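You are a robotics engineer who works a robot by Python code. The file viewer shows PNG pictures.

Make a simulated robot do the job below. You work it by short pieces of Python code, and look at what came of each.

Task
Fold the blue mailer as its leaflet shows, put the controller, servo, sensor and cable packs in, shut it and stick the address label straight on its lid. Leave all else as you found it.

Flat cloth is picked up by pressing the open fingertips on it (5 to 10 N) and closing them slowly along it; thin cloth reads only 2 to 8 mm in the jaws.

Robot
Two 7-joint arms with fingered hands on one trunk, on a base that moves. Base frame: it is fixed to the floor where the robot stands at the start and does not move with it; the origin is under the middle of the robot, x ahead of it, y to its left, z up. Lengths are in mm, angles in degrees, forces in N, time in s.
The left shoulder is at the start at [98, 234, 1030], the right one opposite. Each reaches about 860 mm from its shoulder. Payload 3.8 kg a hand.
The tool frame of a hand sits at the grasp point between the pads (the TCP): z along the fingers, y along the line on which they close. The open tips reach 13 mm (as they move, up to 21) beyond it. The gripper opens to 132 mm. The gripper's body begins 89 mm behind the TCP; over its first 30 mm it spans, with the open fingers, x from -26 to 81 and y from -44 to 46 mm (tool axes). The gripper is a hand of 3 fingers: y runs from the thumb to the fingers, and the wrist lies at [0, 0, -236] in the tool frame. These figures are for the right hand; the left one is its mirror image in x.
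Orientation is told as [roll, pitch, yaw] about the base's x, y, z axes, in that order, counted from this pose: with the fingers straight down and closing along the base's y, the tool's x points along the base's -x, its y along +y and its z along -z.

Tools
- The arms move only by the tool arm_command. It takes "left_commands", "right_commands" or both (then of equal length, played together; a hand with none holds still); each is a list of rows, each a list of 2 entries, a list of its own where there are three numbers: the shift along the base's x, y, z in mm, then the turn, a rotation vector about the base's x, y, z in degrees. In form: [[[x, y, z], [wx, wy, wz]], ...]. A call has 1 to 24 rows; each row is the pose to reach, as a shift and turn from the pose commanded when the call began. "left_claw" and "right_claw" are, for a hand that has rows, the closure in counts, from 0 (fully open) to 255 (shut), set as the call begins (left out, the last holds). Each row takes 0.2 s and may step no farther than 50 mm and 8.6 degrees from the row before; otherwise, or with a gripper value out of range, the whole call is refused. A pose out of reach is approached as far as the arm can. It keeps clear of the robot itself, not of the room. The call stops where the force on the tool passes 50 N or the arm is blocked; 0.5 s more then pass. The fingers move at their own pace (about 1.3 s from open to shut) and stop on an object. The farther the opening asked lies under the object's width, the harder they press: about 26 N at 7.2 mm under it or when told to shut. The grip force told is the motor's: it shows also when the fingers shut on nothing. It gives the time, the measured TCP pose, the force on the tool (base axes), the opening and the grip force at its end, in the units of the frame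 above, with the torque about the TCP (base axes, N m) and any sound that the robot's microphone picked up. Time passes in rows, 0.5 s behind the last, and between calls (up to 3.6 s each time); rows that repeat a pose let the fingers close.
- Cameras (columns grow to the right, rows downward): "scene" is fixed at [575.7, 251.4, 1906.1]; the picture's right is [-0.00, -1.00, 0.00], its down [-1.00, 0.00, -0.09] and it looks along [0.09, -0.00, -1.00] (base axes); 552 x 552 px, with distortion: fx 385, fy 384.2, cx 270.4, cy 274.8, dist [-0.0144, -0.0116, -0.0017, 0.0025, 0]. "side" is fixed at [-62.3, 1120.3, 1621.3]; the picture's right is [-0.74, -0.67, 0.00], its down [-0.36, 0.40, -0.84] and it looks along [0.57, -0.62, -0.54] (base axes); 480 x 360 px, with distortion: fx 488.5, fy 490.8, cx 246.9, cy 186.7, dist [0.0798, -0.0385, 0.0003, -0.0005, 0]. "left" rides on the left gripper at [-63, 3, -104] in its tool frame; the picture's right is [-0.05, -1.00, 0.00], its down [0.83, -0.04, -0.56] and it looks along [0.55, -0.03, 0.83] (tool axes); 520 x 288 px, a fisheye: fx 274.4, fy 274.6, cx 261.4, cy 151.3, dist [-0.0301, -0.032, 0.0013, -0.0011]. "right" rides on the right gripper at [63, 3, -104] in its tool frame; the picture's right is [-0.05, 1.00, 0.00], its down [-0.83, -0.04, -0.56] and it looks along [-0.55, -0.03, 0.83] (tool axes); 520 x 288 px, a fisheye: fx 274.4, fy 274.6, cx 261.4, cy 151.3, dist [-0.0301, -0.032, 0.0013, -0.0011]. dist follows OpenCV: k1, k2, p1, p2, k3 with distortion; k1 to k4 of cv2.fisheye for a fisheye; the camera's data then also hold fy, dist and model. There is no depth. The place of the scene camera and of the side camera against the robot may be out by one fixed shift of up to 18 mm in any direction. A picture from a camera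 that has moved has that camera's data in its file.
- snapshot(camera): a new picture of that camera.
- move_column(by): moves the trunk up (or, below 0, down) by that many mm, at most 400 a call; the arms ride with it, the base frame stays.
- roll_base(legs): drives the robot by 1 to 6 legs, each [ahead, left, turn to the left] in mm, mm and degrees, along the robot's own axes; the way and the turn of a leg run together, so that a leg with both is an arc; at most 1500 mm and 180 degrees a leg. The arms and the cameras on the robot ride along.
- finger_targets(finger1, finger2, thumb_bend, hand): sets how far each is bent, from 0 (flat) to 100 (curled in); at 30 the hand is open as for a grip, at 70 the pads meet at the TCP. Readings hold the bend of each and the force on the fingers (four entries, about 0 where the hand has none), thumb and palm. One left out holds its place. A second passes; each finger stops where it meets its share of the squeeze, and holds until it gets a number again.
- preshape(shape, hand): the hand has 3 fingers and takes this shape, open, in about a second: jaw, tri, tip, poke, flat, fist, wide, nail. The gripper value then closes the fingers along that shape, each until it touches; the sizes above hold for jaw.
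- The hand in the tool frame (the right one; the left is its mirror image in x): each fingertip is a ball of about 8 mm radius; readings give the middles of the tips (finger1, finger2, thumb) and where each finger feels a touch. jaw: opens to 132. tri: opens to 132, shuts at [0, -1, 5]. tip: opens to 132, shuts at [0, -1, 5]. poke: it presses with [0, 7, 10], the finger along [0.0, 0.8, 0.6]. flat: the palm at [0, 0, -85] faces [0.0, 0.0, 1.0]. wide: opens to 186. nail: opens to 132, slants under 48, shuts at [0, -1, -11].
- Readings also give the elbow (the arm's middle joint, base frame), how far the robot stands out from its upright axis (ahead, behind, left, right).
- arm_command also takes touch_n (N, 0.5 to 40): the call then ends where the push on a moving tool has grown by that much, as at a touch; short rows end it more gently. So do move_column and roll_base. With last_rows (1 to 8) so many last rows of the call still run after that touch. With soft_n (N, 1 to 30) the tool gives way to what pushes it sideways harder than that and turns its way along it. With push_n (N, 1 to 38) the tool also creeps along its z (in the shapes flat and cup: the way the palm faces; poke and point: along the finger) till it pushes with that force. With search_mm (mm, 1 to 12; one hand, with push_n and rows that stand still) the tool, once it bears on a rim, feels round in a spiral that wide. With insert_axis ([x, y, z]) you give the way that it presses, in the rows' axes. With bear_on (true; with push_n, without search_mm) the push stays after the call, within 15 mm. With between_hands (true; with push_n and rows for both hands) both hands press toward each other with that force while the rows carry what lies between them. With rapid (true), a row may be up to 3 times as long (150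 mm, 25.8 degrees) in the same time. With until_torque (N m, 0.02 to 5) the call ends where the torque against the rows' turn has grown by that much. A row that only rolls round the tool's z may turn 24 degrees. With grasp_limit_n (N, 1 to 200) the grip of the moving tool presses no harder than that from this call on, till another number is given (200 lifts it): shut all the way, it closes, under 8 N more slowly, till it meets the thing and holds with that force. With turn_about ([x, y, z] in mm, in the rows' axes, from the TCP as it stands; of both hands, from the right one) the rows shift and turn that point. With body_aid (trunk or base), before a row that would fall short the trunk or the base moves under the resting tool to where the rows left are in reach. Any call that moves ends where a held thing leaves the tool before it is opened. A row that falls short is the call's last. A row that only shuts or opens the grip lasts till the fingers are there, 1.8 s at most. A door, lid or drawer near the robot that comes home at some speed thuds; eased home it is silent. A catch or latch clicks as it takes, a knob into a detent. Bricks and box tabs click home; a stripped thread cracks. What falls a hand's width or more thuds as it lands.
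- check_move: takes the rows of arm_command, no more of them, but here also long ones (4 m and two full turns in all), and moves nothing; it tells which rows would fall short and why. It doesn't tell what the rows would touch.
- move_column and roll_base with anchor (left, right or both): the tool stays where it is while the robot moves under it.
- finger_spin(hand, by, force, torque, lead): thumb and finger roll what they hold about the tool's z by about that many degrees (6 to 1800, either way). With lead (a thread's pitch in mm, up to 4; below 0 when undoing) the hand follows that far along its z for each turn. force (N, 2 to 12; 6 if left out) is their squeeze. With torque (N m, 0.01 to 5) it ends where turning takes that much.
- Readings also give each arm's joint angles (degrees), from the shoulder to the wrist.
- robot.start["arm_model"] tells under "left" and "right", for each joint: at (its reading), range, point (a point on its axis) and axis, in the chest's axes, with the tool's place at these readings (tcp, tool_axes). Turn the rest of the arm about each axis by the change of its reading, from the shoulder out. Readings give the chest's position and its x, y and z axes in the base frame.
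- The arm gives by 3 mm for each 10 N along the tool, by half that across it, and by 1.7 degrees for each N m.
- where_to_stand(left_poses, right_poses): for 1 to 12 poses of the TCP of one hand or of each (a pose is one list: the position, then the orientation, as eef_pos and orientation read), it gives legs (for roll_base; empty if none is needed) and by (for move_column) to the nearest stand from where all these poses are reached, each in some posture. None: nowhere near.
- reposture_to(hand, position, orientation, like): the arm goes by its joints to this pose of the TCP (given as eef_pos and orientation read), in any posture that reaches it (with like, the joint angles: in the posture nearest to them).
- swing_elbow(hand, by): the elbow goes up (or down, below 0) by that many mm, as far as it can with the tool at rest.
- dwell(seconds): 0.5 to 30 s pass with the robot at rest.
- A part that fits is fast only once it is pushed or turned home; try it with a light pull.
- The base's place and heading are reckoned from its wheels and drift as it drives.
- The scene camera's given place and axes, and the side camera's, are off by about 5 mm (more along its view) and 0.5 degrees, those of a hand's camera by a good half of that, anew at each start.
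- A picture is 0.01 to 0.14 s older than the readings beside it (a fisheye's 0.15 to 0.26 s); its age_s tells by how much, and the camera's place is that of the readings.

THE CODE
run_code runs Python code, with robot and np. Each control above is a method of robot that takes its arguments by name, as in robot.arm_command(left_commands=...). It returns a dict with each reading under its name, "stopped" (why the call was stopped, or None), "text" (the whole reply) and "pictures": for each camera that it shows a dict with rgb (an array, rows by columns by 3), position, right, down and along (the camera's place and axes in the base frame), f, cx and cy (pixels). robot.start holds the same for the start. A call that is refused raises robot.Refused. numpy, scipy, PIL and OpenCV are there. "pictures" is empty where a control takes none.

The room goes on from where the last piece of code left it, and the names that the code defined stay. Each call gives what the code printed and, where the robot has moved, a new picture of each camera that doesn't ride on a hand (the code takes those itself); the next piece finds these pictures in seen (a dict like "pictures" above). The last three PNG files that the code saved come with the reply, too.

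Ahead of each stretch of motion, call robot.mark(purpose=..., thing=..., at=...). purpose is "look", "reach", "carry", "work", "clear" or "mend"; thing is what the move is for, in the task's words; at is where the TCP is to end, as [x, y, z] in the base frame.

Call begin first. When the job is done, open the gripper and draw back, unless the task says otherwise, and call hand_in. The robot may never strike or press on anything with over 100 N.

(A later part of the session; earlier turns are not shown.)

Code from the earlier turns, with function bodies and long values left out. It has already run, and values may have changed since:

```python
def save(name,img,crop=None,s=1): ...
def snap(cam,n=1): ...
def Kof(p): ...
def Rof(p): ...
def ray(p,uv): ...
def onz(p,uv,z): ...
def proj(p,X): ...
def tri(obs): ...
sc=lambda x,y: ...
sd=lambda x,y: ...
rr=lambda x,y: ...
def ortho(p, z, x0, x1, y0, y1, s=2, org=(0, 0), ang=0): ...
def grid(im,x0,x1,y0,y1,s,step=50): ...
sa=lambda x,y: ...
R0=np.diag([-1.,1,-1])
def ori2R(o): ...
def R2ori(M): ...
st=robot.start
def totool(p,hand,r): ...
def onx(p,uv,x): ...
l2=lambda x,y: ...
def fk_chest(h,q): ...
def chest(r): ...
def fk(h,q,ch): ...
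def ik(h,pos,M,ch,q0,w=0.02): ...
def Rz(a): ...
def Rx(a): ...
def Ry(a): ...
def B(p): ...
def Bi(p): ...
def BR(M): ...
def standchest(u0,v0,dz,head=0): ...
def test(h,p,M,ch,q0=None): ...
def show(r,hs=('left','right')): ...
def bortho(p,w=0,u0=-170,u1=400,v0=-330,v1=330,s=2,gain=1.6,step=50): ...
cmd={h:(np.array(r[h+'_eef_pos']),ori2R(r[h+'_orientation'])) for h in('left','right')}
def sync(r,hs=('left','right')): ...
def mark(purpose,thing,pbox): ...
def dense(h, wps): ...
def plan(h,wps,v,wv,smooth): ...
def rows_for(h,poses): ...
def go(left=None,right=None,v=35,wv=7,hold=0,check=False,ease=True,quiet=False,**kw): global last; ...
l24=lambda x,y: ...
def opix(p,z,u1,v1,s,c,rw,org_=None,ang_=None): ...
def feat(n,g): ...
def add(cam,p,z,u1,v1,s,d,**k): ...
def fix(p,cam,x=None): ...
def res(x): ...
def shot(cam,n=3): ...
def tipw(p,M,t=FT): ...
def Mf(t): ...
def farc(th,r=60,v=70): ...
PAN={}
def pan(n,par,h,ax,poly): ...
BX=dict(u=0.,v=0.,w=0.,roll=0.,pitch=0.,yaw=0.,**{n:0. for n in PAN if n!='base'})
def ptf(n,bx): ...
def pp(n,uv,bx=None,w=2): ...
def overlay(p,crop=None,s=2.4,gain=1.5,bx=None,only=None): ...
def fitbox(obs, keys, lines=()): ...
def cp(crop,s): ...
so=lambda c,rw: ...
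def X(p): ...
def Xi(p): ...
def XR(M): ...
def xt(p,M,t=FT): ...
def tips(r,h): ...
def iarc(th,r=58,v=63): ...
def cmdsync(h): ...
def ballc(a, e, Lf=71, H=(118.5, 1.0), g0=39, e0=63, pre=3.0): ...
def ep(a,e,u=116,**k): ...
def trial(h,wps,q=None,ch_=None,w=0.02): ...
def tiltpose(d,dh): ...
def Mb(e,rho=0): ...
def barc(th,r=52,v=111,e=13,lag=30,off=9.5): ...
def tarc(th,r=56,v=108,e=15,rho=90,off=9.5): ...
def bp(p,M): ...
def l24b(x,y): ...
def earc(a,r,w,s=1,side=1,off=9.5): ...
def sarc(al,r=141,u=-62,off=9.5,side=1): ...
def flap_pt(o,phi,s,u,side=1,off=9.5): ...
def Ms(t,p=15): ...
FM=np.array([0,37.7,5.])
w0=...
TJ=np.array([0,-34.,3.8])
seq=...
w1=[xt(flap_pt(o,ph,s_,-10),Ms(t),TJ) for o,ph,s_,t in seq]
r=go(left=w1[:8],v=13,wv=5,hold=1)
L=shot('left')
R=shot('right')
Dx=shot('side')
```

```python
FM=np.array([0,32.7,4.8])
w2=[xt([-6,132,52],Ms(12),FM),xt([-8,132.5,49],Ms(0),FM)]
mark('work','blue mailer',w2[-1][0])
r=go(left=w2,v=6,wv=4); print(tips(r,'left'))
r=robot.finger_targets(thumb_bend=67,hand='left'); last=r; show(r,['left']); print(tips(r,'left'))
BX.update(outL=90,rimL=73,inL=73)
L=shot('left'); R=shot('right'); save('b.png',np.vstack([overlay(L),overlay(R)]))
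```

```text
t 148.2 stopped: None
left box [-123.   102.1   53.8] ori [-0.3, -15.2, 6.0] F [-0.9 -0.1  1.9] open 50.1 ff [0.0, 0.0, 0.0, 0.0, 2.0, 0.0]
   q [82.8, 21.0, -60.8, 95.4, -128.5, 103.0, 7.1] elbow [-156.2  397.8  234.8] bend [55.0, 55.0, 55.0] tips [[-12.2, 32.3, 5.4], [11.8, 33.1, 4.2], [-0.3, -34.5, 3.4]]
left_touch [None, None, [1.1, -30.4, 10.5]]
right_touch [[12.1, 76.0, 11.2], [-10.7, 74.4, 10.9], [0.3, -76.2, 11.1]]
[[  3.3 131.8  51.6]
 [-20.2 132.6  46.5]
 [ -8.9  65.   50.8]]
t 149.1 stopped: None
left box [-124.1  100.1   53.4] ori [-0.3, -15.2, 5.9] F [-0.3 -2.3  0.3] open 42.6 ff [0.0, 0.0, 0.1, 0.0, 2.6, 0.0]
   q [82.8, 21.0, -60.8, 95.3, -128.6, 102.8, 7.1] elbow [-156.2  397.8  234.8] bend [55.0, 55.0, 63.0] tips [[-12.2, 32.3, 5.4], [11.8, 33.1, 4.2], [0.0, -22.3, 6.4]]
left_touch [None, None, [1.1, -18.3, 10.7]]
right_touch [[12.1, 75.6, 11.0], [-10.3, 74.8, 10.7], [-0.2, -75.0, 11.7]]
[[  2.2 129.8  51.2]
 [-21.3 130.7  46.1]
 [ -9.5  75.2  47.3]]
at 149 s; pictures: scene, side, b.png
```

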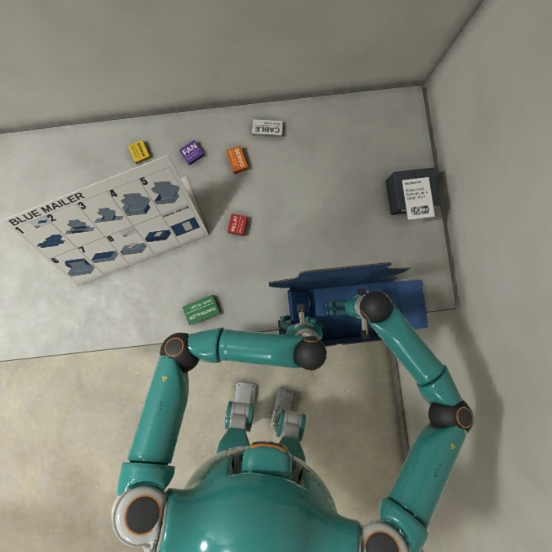

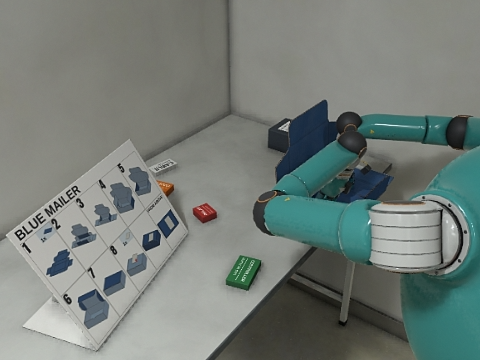

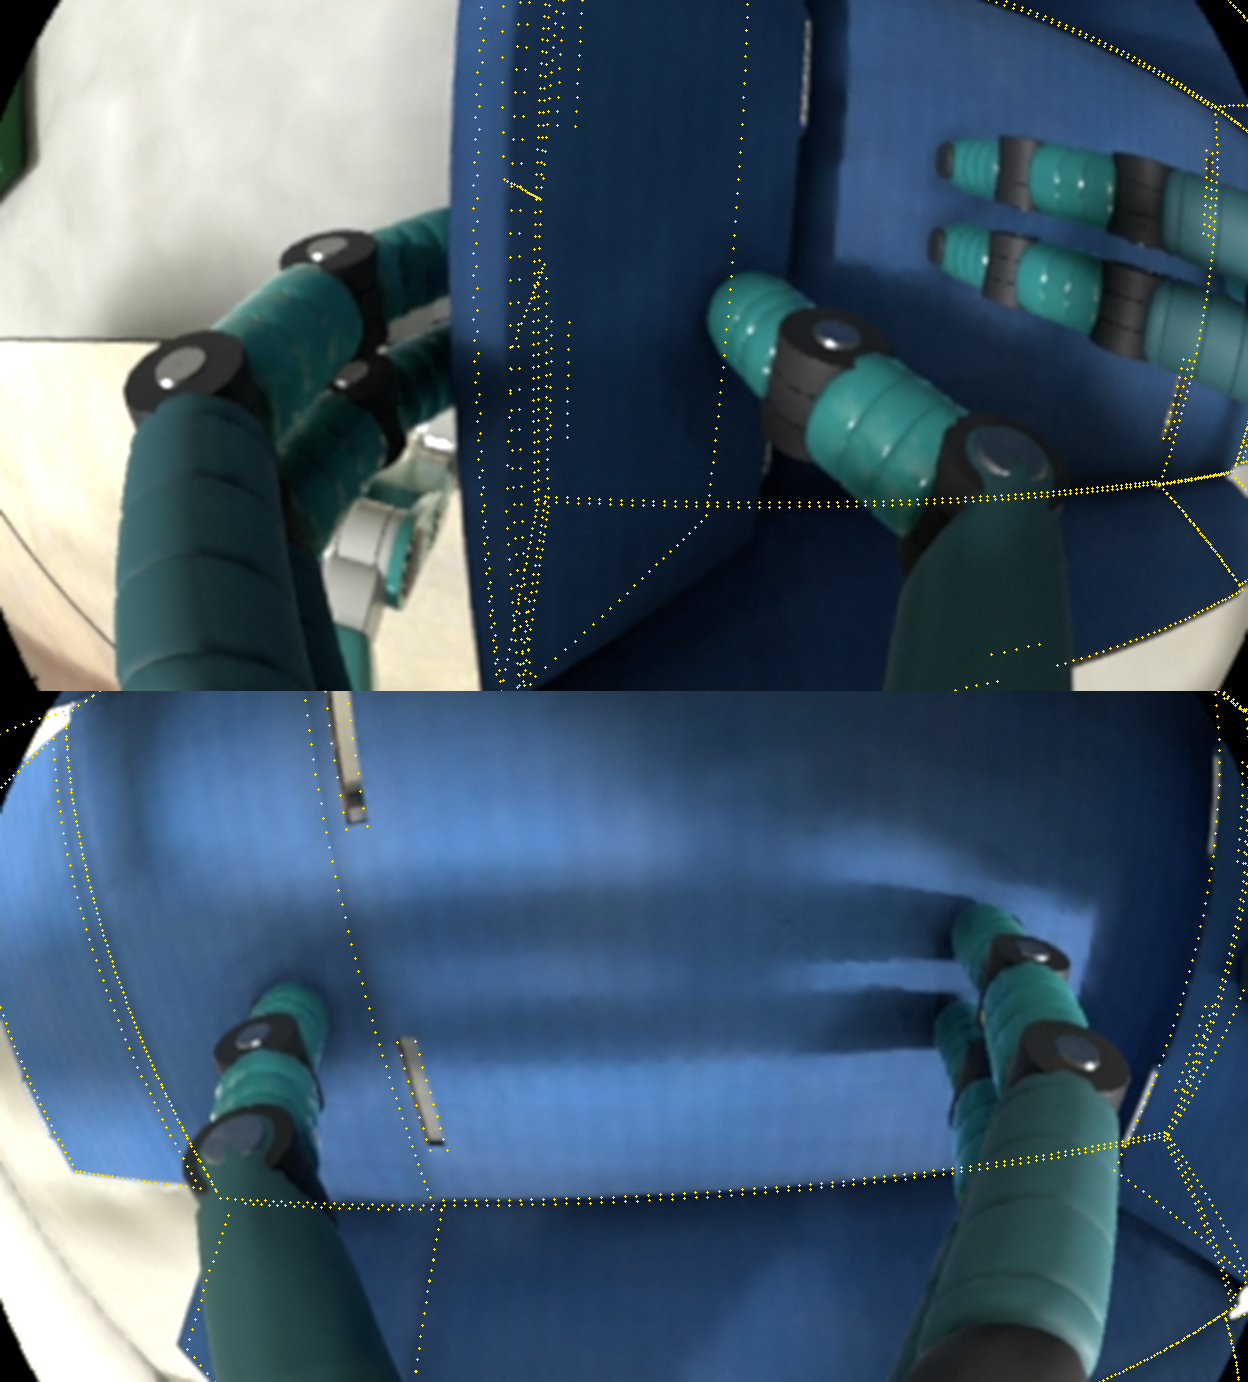

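```python
w3=[xt([-8,133,34],Ms(0),FM)]
mark('work','blue mailer',w3[-1][0])
r=go(left=w3,v=5,wv=4); print(tips(r,'left'))
r=robot.finger_targets(thumb_bend=88,hand='left'); last=r; show(r,['left']); print(tips(r,'left')); print([ (k,r[k]) for k in r if k not in st])
BX.update(outL=90,rimL=90,inL=90)
L=shot('left'); R=shot('right'); save('b.png',np.vstack([overlay(L),overlay(R)]))
```

```text
t 150.6 stopped: None
left box [-122.4  102.3   38.6] ori [-0.3, -15.2, 6.0] F [ 0.9 -1.5  2.5] open 39.6 ff [0.0, 0.1, 0.1, 0.0, 2.1, 0.1]
   q [84.4, 22.4, -65.7, 94.8, -126.5, 98.4, 9.3] elbow [-152.4  400.7  245.8] bend [55.0, 55.0, 64.0] tips [[-12.2, 32.3, 5.4], [11.8, 33.1, 4.2], [0.0, -19.9, 4.9]]
left_touch [None, None, [0.9, -13.3, 9.6]]
right_touch [[12.3, 76.5, 10.4], [-10.9, 75.2, 10.9], [0.3, -76.2, 10.7]]
[[  3.9 132.   36.4]
 [-19.6 132.9  31.3]
 [ -8.1  79.8  34. ]]
t 151.5 stopped: None
left box [-124.3  102.1   38.1] ori [-0.2, -15.1, 5.9] F [ 0.6 -3.5 -1.2] open 24.0 ff [0.0, 0.1, 0.0, 0.1, 3.5, 0.1]
   q [84.4, 22.3, -65.7, 94.6, -126.5, 98.2, 9.2] elbow [-151.8  400.6  245.3] bend [55.0, 55.0, 72.0] tips [[-12.2, 32.3, 5.4], [11.8, 33.1, 4.2], [0.0, -3.3, 1.4]]
left_touch [None, None, [0.8, 3.3, 3.1]]
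right_touch [[11.7, 75.9, 11.4], [-10.8, 74.6, 11.8], [0.4, -74.7, 10.3]]
[[  2.  131.8  36. ]
 [-21.5 132.7  30.9]
 [-11.   96.3  36.8]]
[('left_mean force', [0.52, -3.28, -0.19]), ('left_touch', [None, None, [0.8, 3.3, 3.1]]), ('right_mean force', [-1.67, -1.3, 18.99]), ('right_still pressing with', 18), ('right_touch', [[11.7, 75.9, 11.4], [-10.8, 74.6, 11.8], [0.4, -74.7, 10.3]])]
at 152 s; pictures: scene, side, b.png
```

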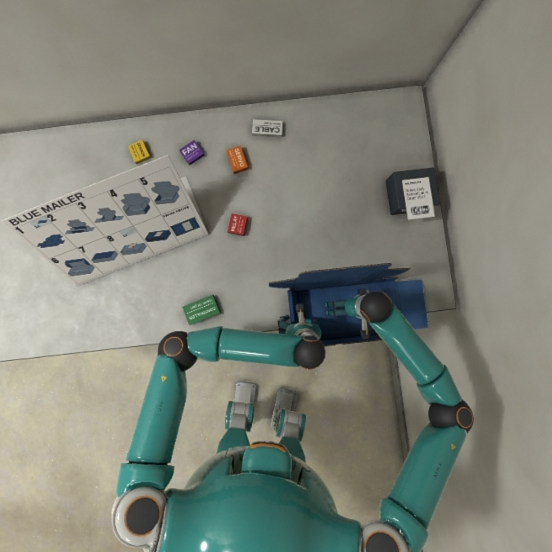

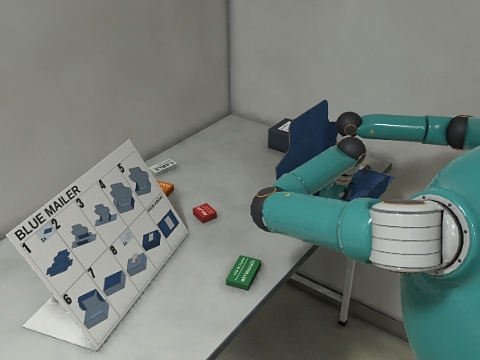

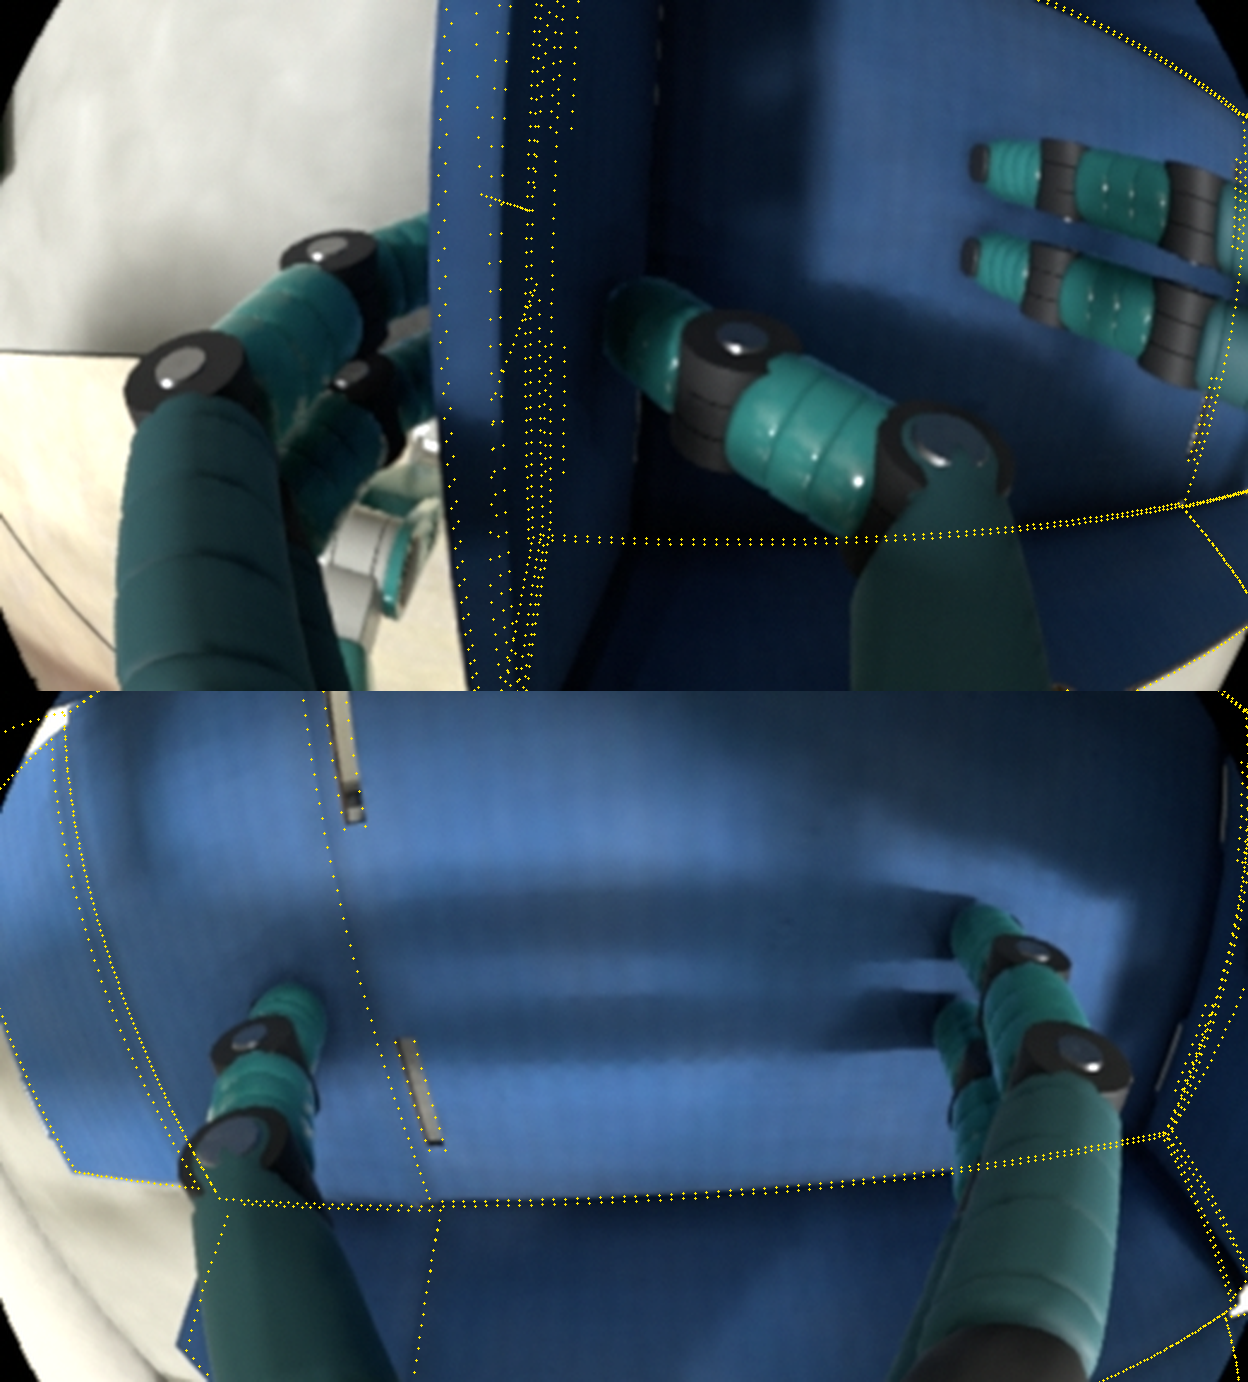

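```python
r=robot.dwell(seconds=1.0); last=r; show(r,['left']); print(tips(r,'left')); print([ (k,r[k]) for k in r if k not in st]); print(r['text'][-300:])
L=shot('left'); R=shot('right'); save('b.png',np.vstack([overlay(L),overlay(R)]))
```

```text
t 152.5 stopped: None
left box [-124.4  102.3   37.9] ori [-0.2, -15.1, 5.9] F [ 0.6 -3.6 -1. ] open 23.3 ff [0.0, 0.0, 0.0, 0.0, 3.5, 0.0]
   q [84.4, 22.3, -65.8, 94.6, -126.5, 98.2, 9.2] elbow [-151.8  400.6  245.3] bend [55.0, 55.0, 72.0] tips [[-12.2, 32.3, 5.4], [11.8, 33.1, 4.2], [-0.2, -2.9, 0.6]]
left_touch [None, None, [-0.7, 4.3, 1.7]]
right_touch [[12.2, 75.4, 10.9], [-11.5, 75.7, 10.6], [0.1, -75.2, 10.8]]
[[  1.9 132.   35.8]
 [-21.6 132.9  30.7]
 [-11.1  96.9  37.4]]
[('left_mean force', [1.01, -3.64, -1.07]), ('left_touch', [None, None, [-0.7, 4.3, 1.7]]), ('right_mean force', [-1.88, -1.22, 18.64]), ('right_still pressing with', 18), ('right_touch', [[12.2, 75.4, 10.9], [-11.5, 75.7, 10.6], [0.1, -75.2, 10.8]])]
123.2]
right_elbow: [330.9, -145.8, 1025.4]
trunk travel left (down, up): [-435.0, 46.0]
robot x, y, heading: [73.2, 292.1, -9.8]
stands out: [590.0, 280.0, 320.0, 466.0]
chest position: [92.6, 291.5, 1139.1]
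chest axes: [[0.9377, -0.1571, -0.31], [0.1653, 0.9862, 0.0001], [0.3057, -0.0513, 0.9507]]
at 153 s; pictures: scene, side, b.png
```

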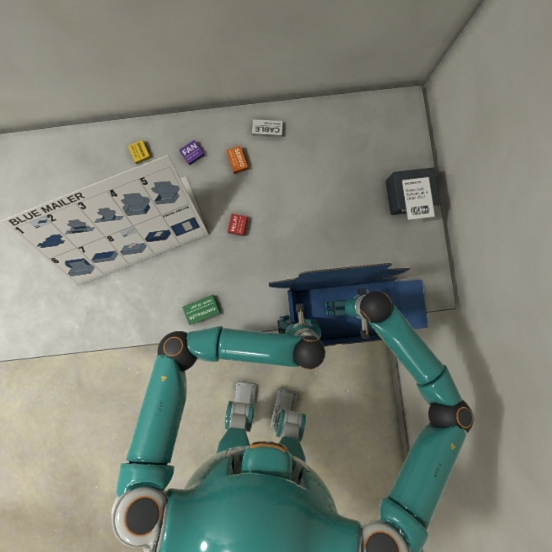

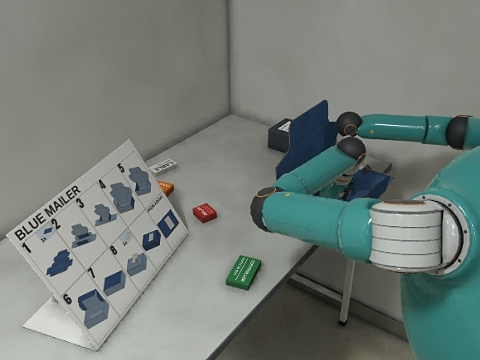

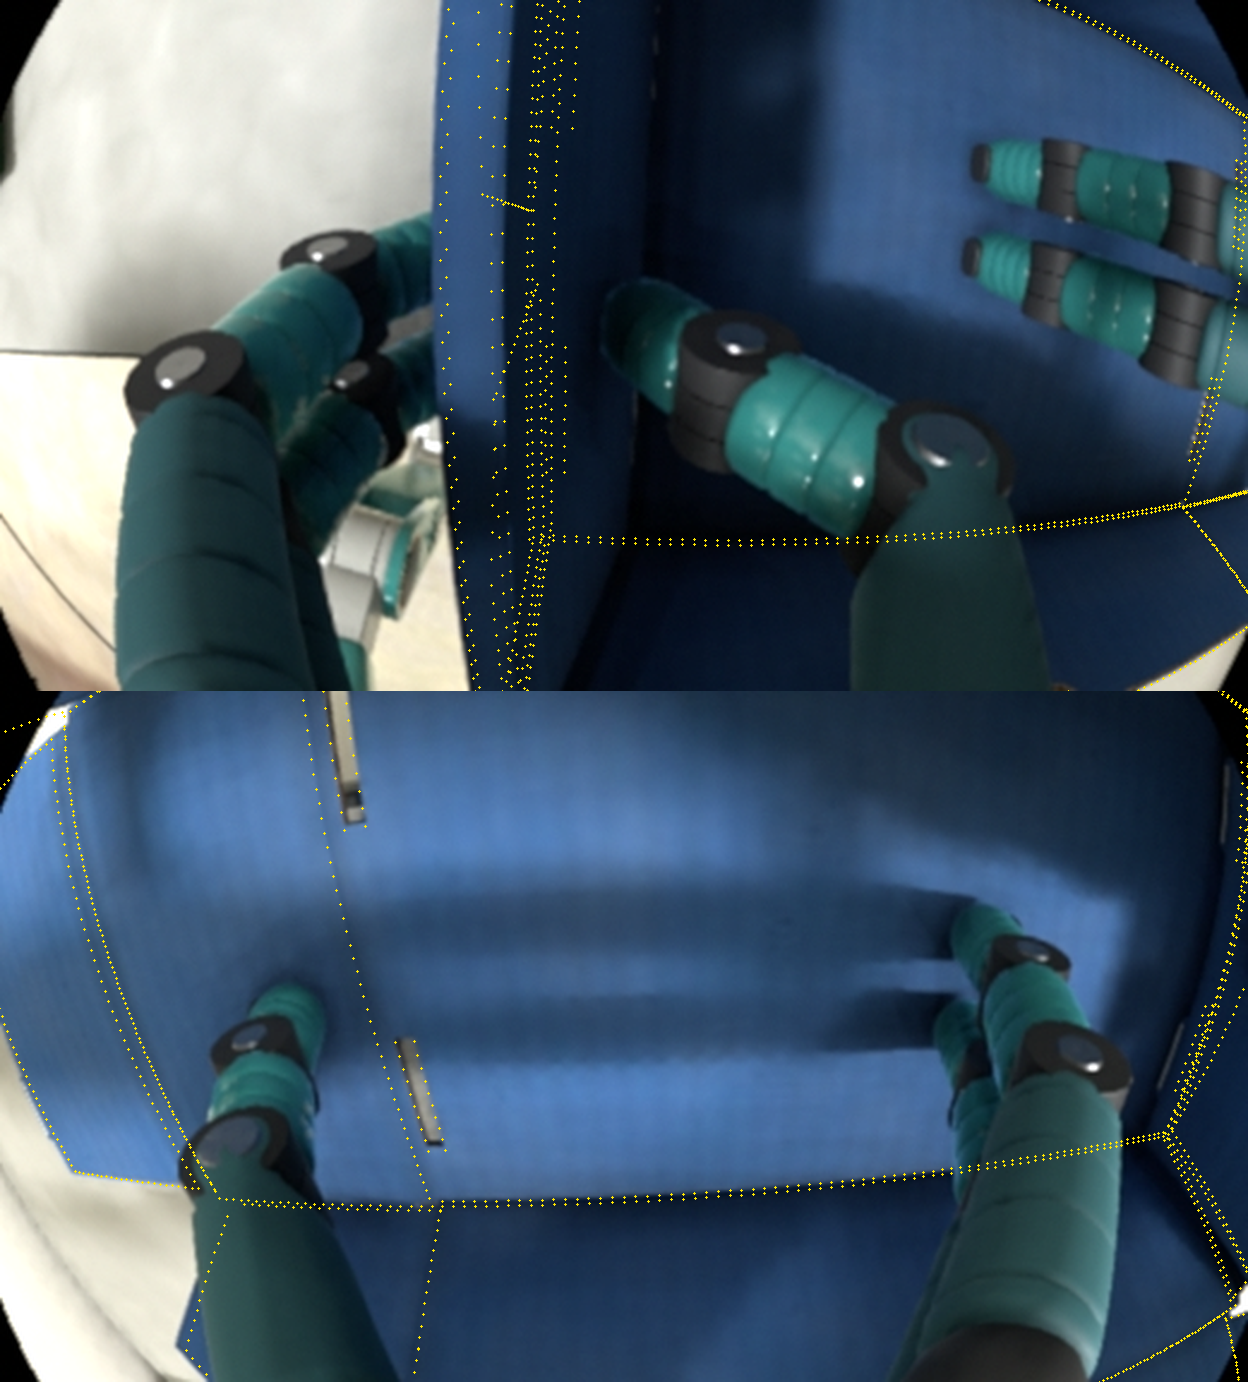

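```python
import inspect
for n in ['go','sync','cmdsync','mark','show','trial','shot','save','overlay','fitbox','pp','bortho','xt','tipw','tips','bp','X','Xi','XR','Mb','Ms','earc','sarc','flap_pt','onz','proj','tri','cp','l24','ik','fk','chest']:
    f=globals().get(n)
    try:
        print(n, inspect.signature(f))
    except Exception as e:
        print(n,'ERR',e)
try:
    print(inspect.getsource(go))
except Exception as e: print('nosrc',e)
print(BX)
print(last['text'])
S=shot('scene',3); L=shot('left',3); Rr=shot('right',3)
save('a.png',S['rgb'],(200,230,460,400),5)
save('b.png',L['rgb'],None,2.4)
save('c.png',Rr['rgb'],None,2.4)
```

```text
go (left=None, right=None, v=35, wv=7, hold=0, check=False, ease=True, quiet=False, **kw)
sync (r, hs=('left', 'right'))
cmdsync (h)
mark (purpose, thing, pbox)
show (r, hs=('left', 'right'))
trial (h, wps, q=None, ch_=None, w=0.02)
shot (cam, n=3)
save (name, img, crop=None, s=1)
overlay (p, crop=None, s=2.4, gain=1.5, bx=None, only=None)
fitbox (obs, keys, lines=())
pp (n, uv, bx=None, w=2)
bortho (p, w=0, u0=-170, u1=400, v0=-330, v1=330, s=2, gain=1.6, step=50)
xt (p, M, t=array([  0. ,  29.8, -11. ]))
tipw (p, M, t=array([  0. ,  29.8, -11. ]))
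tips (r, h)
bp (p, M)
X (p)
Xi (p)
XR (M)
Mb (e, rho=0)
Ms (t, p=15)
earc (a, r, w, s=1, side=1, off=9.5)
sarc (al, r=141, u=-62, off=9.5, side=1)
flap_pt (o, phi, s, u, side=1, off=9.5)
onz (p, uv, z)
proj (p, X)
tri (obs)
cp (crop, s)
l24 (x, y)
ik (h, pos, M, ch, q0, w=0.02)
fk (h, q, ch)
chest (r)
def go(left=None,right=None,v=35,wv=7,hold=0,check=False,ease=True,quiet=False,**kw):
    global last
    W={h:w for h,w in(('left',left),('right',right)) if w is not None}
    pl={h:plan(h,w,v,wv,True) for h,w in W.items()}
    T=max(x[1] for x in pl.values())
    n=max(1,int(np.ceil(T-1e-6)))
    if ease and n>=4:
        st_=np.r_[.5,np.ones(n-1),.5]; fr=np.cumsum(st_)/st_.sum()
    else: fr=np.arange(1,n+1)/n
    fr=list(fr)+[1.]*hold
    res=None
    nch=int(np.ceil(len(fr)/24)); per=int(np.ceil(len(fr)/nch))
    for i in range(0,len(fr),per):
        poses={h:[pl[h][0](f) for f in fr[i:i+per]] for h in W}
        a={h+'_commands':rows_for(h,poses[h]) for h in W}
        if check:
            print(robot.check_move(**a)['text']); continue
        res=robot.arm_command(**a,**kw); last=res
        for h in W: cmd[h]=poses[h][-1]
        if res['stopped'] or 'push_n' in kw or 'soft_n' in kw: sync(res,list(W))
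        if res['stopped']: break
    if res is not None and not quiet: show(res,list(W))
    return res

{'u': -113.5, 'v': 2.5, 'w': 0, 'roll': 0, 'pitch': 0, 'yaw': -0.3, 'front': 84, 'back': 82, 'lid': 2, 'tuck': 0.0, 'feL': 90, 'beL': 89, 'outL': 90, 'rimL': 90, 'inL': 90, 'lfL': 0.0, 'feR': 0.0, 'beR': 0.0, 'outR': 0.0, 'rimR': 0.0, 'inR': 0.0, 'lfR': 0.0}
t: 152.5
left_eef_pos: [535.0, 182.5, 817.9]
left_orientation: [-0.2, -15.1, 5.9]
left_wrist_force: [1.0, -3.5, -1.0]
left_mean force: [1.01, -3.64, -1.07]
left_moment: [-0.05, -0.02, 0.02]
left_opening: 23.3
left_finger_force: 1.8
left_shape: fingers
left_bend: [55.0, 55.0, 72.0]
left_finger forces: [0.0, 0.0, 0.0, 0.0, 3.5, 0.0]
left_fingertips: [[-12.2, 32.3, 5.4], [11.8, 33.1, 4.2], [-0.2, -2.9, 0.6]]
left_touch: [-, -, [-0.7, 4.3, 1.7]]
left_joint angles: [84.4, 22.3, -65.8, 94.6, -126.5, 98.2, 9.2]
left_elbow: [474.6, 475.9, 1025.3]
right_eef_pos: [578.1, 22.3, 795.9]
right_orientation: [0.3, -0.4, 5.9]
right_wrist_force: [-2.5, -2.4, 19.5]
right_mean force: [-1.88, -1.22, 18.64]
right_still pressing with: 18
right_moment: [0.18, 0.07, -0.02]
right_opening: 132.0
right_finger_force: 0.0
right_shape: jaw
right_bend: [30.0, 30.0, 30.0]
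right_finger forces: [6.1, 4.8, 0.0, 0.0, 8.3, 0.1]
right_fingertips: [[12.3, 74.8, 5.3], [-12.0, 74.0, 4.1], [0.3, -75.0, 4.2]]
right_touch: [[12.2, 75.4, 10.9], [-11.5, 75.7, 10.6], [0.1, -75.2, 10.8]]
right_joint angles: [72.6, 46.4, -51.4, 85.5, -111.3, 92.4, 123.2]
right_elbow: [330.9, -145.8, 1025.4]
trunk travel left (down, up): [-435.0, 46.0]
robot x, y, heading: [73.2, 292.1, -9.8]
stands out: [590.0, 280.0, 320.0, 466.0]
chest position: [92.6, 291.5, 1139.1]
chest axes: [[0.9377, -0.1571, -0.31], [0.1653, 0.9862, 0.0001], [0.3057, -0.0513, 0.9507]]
at 153 s; pictures: a.png, b.png, c.png
```

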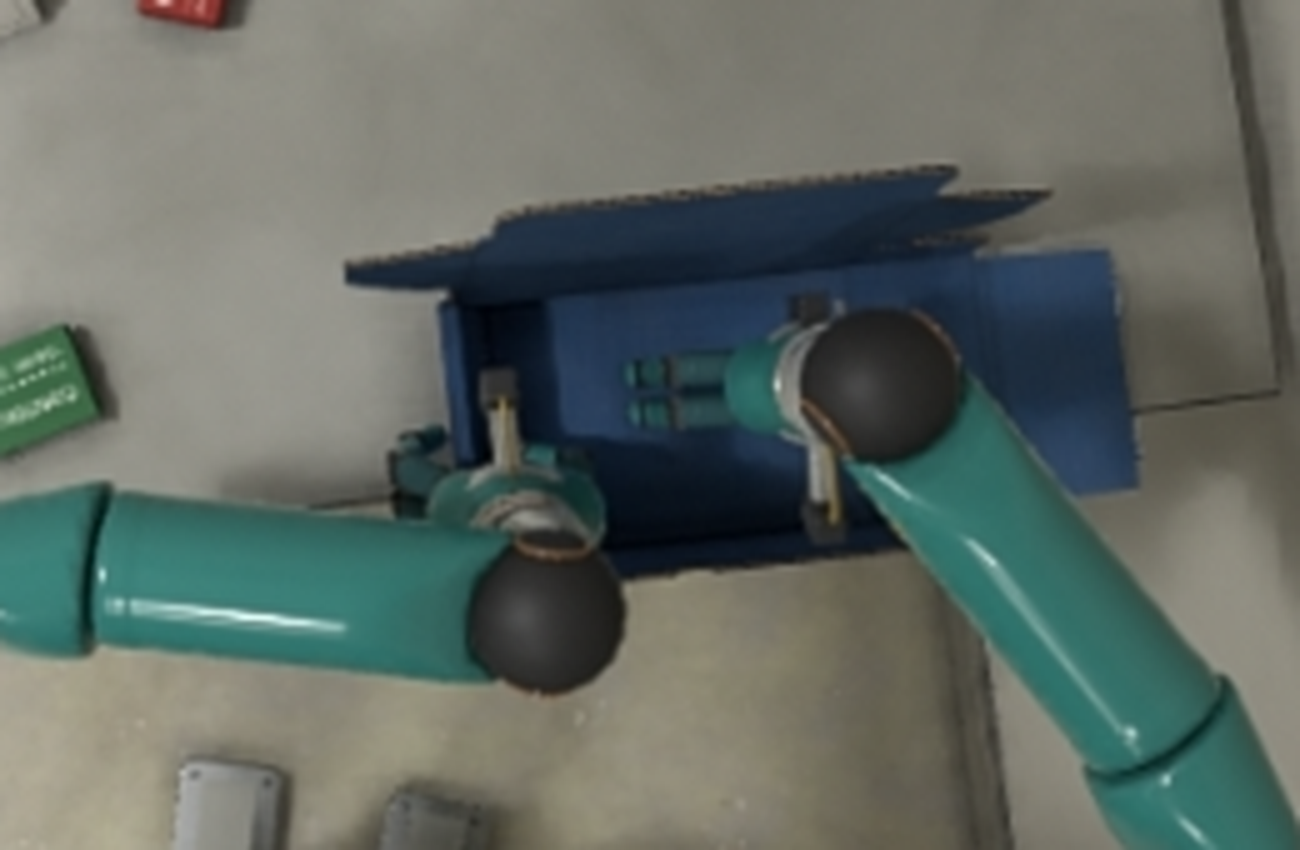

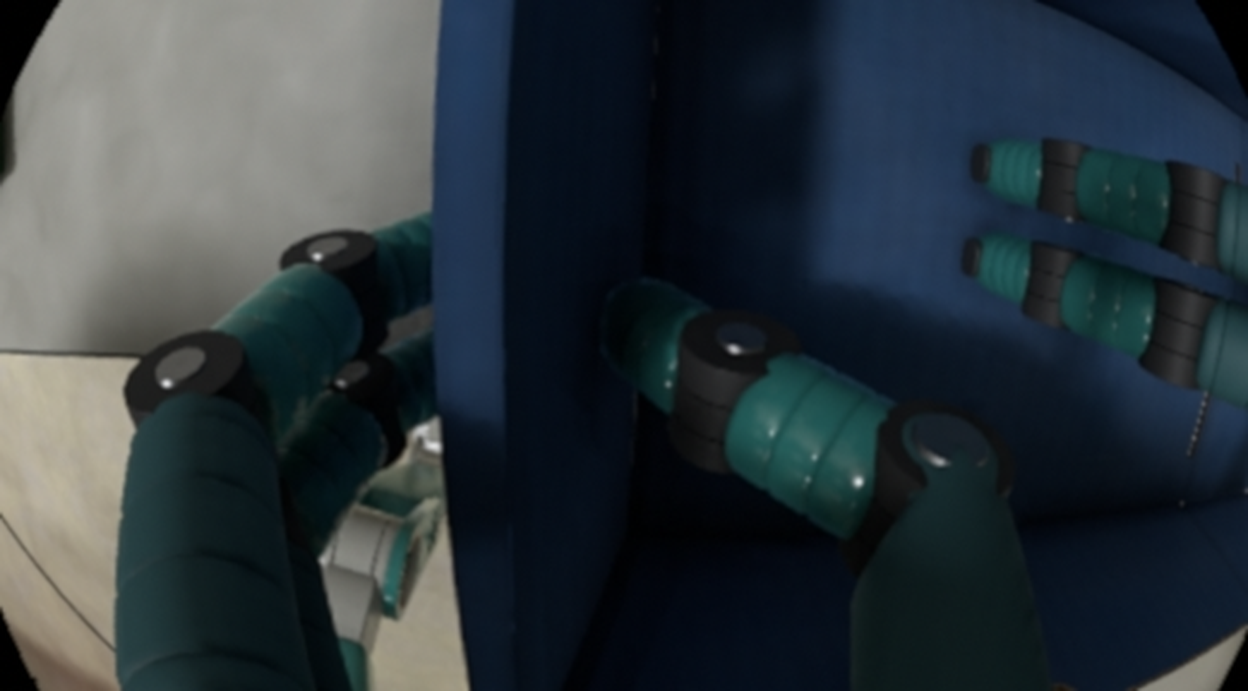

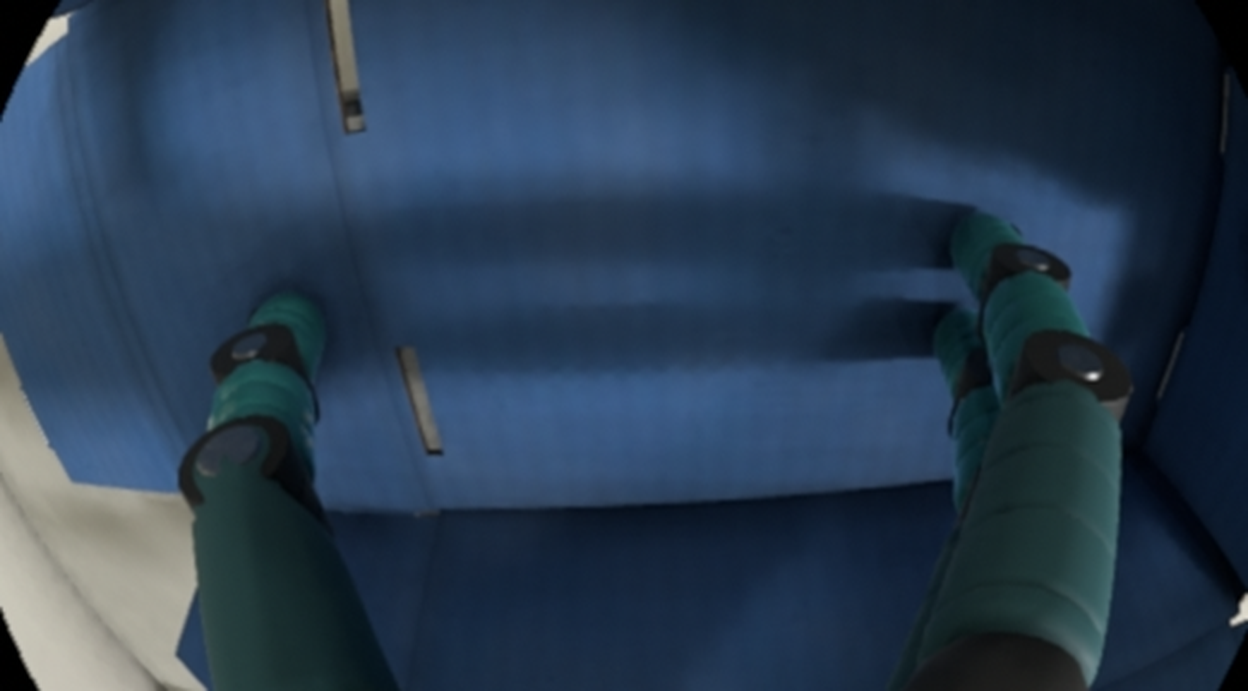

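```python
print(tips(last,'left'), Xi(Bi(cmd['left'][0])), Xi(Bi(last['left_eef_pos'])))
p=Xi(Bi(cmd['left'][0]))
tg=np.array([p[0]-2,116.5,29])
mark('work','blue mailer',X(tg))
r=go(left=[bp(tg,Ms(0))],v=5,hold=4,left_claw=255,grasp_limit_n=15)
print(r['text']); print(tips(r,'left'))
L=shot('left',3); Rr=shot('right',3)
save('b.png',L['rgb'],None,2.4)
save('c.png',np.clip(Rr['rgb']*1.6,0,255).astype(np.uint8),None,2.4)
```

```text
[[  1.9 132.   35.8]
 [-21.6 132.9  30.7]
 [-11.1  96.9  37.4]] [ -9.2 100.3  38.6] [-11.4  99.8  37.9]
t 154.8 stopped: None
left box [-124.5  119.3   29.4] ori [-0.2, -15.4, 6.0] F [ 0.9 -2.1  3.3] open 9.3 ff [5.6, 4.9, 0.0, 0.1, 13.0, 0.0]
   q [82.7, 24.8, -66.2, 98.0, -127.2, 98.0, 9.9] elbow [-150.2  416.2  243.6] bend [68.0, 68.0, 68.0] tips [[-12.2, 12.1, 3.6], [11.8, 12.0, 4.5], [-0.5, -11.6, 2.8]]
left_touch [[-11.9, 6.1, 4.5], [11.5, 6.3, 5.0], [-0.1, -3.5, 2.7]]
right_touch [[12.0, 74.8, 10.9], [-10.2, 74.6, 10.8], [-0.1, -76.2, 10.9]]
t: 154.8
left_eef_pos: [533.0, 199.3, 809.4]
left_orientation: [-0.2, -15.4, 6.0]
left_wrist_force: [1.1, -2.0, 3.3]
left_mean force: [1.52, -4.97, 6.05]
left_moment: [-0.03, -0.02, -0.01]
left_opening: 9.3
left_finger_force: 14.9
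left_shape: wide
left_bend: [68.0, 68.0, 68.0]
left_finger forces: [5.6, 4.9, 0.0, 0.1, 13.0, 0.0]
left_fingertips: [[-12.2, 12.1, 3.6], [11.8, 12.0, 4.5], [-0.5, -11.6, 2.8]]
left_touch: [[-11.9, 6.1, 4.5], [11.5, 6.3, 5.0], [-0.1, -3.5, 2.7]]
left_joint angles: [82.7, 24.8, -66.2, 98.0, -127.2, 98.0, 9.9]
left_elbow: [474.5, 491.6, 1023.6]
right_eef_pos: [577.7, 22.0, 794.1]
right_orientation: [0.3, -0.4, 5.9]
right_wrist_force: [-2.6, -0.6, 17.1]
right_mean force: [-1.71, -0.46, 17.95]
right_still pressing with: 18
right_moment: [0.12, -0.01, -0.03]
right_opening: 131.8
right_finger_force: 0.0
right_shape: jaw
right_bend: [30.0, 30.0, 30.0]
right_finger forces: [4.7, 5.1, 0.0, 0.1, 7.9, 0.1]
right_fingertips: [[12.3, 74.8, 5.3], [-12.0, 74.0, 4.1], [0.3, -75.0, 4.2]]
right_touch: [[12.0, 74.8, 10.9], [-10.2, 74.6, 10.8], [-0.1, -76.2, 10.9]]
right_joint angles: [72.6, 46.4, -51.4, 85.5, -111.3, 92.3, 123.1]
right_elbow: [328.7, -145.4, 1025.9]
left joints allow a turn about the tool's z of: [190.0, -180.0]
trunk travel left (down, up): [-435.0, 46.0]
robot x, y, heading: [73.2, 292.2, -9.8]
stands out: [590.0, 280.0, 326.0, 467.0]
chest position: [92.5, 291.8, 1139.1]
chest axes: [[0.9376, -0.1571, -0.3101], [0.1652, 0.9863, -0.0001], [0.3059, -0.0511, 0.9507]]
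[[  1.1 128.8  29.1]
 [-21.8 128.7  21.9]
 [-10.4 105.1  26.9]]
at 155 s; pictures: scene, side, b.png, c.png
```

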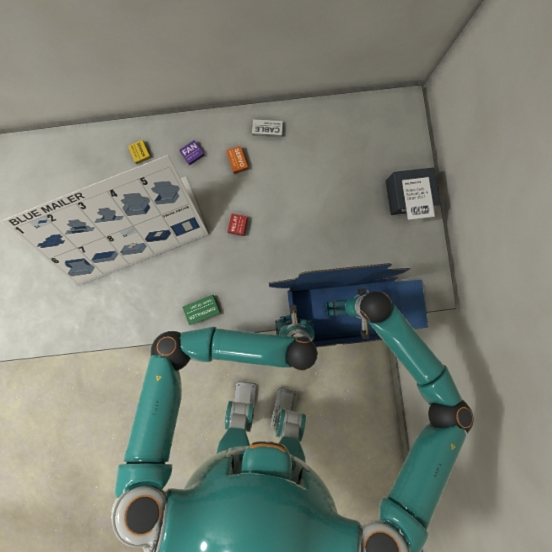

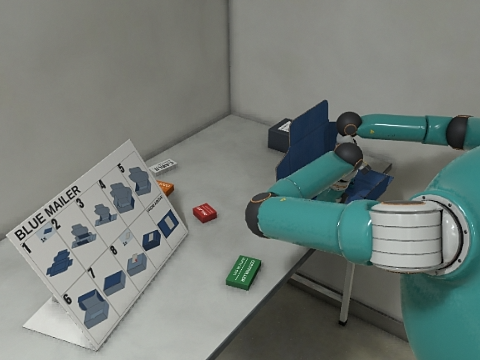

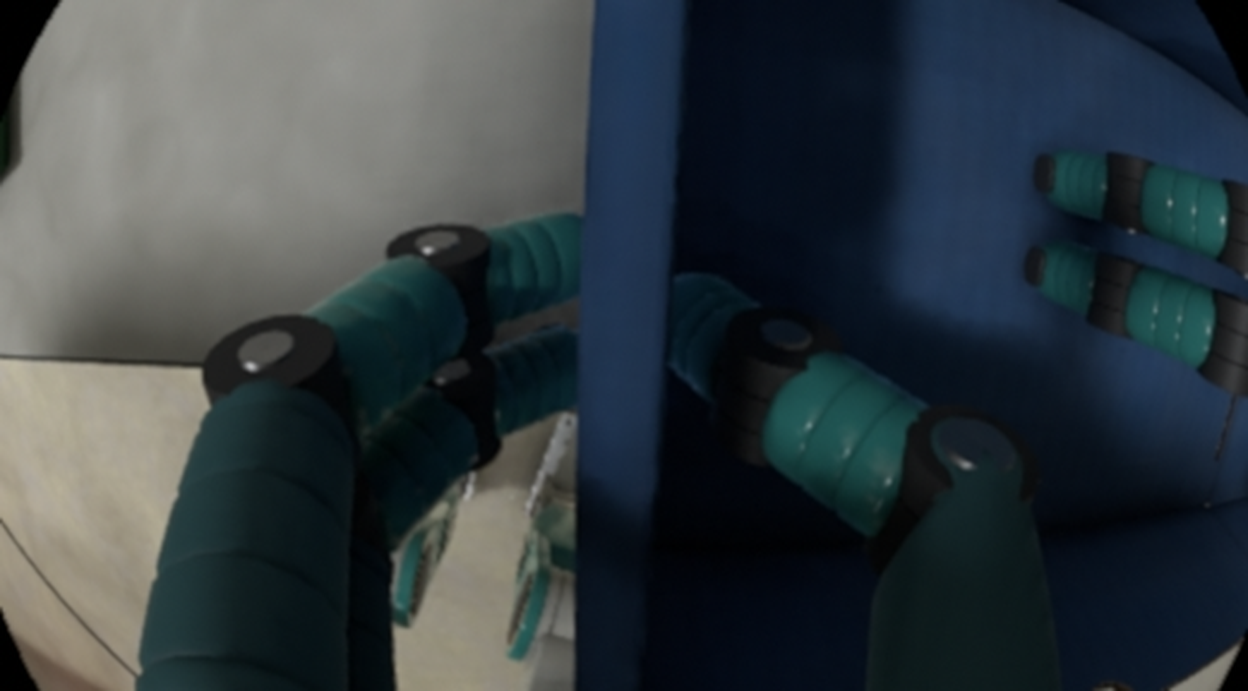

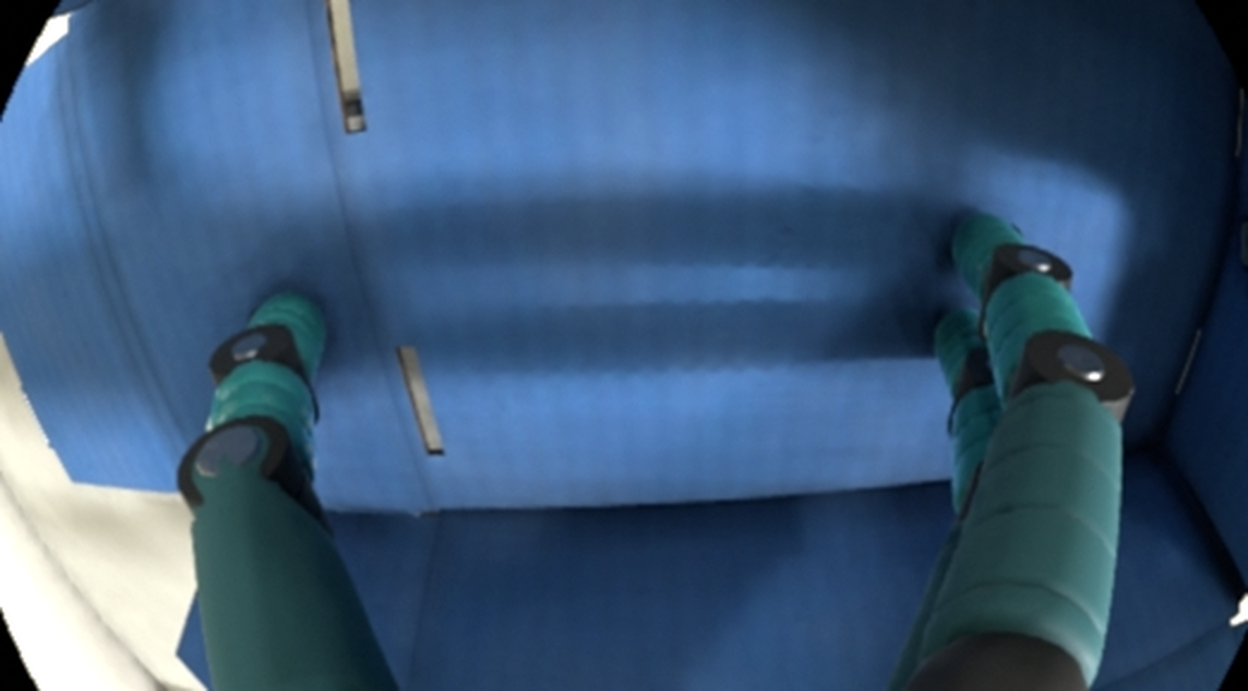

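```python
print([k for k in r.keys()])
Rr=shot('right',8)
im=np.clip((Rr['rgb'].astype(float))*2.6,0,255).astype(np.uint8)
save('a.png',im,(440,10,520,220),6)
save('b.png',overlay(Rr,(440,10,520,220),6,2.6,only=['inL','base']))
for px in [(1198,332),(1177,395),(1241,95),(1239,155)]:
    print(Xi(Bi(onz(Rr,[l24(*px)],780+2))))
for px in [(405,348),(435,453),(355,130)]:
    print(Xi(Bi(onz(Rr,[l24(*px)],780+2))))
print(PAN['inL'])
```

```text
['stopped', 'text', 't', 'left_eef_pos', 'left_orientation', 'left_wrist_force', 'left_mean force', 'left_moment', 'left_opening', 'left_finger_force', 'left_shape', 'left_bend', 'left_finger forces', 'left_fingertips', 'left_touch', 'left_joint angles', 'left_elbow', 'right_eef_pos', 'right_orientation', 'right_wrist_force', 'right_mean force', 'right_still pressing with', 'right_moment', 'right_opening', 'right_finger_force', 'right_shape', 'right_bend', 'right_finger forces', 'right_fingertips', 'right_touch', 'right_joint angles', 'right_elbow', "left joints allow a turn about the tool's z of", 'trunk travel left (down, up)', 'robot x, y, heading', 'stands out', 'chest position', 'chest axes', 'pictures']
[ 31.9 112.6   2. ]
[ 56.2 114.    2. ]
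[-47.9 113.4   2. ]
[-28.5 114.4   2. ]
[  24.7 -113.4    2. ]
[  55.6 -113.7    2. ]
[ -25.2 -113.4    2. ]
('rimL', array([  0., 203.,   1.]), array([1., 0., 0.]), array([[ 73. , 203. ],
       [ 70.4, 275.2],
       [-70.4, 275.2],
       [-73. , 203. ]]))
at 155 s; pictures: a.png, b.png
```

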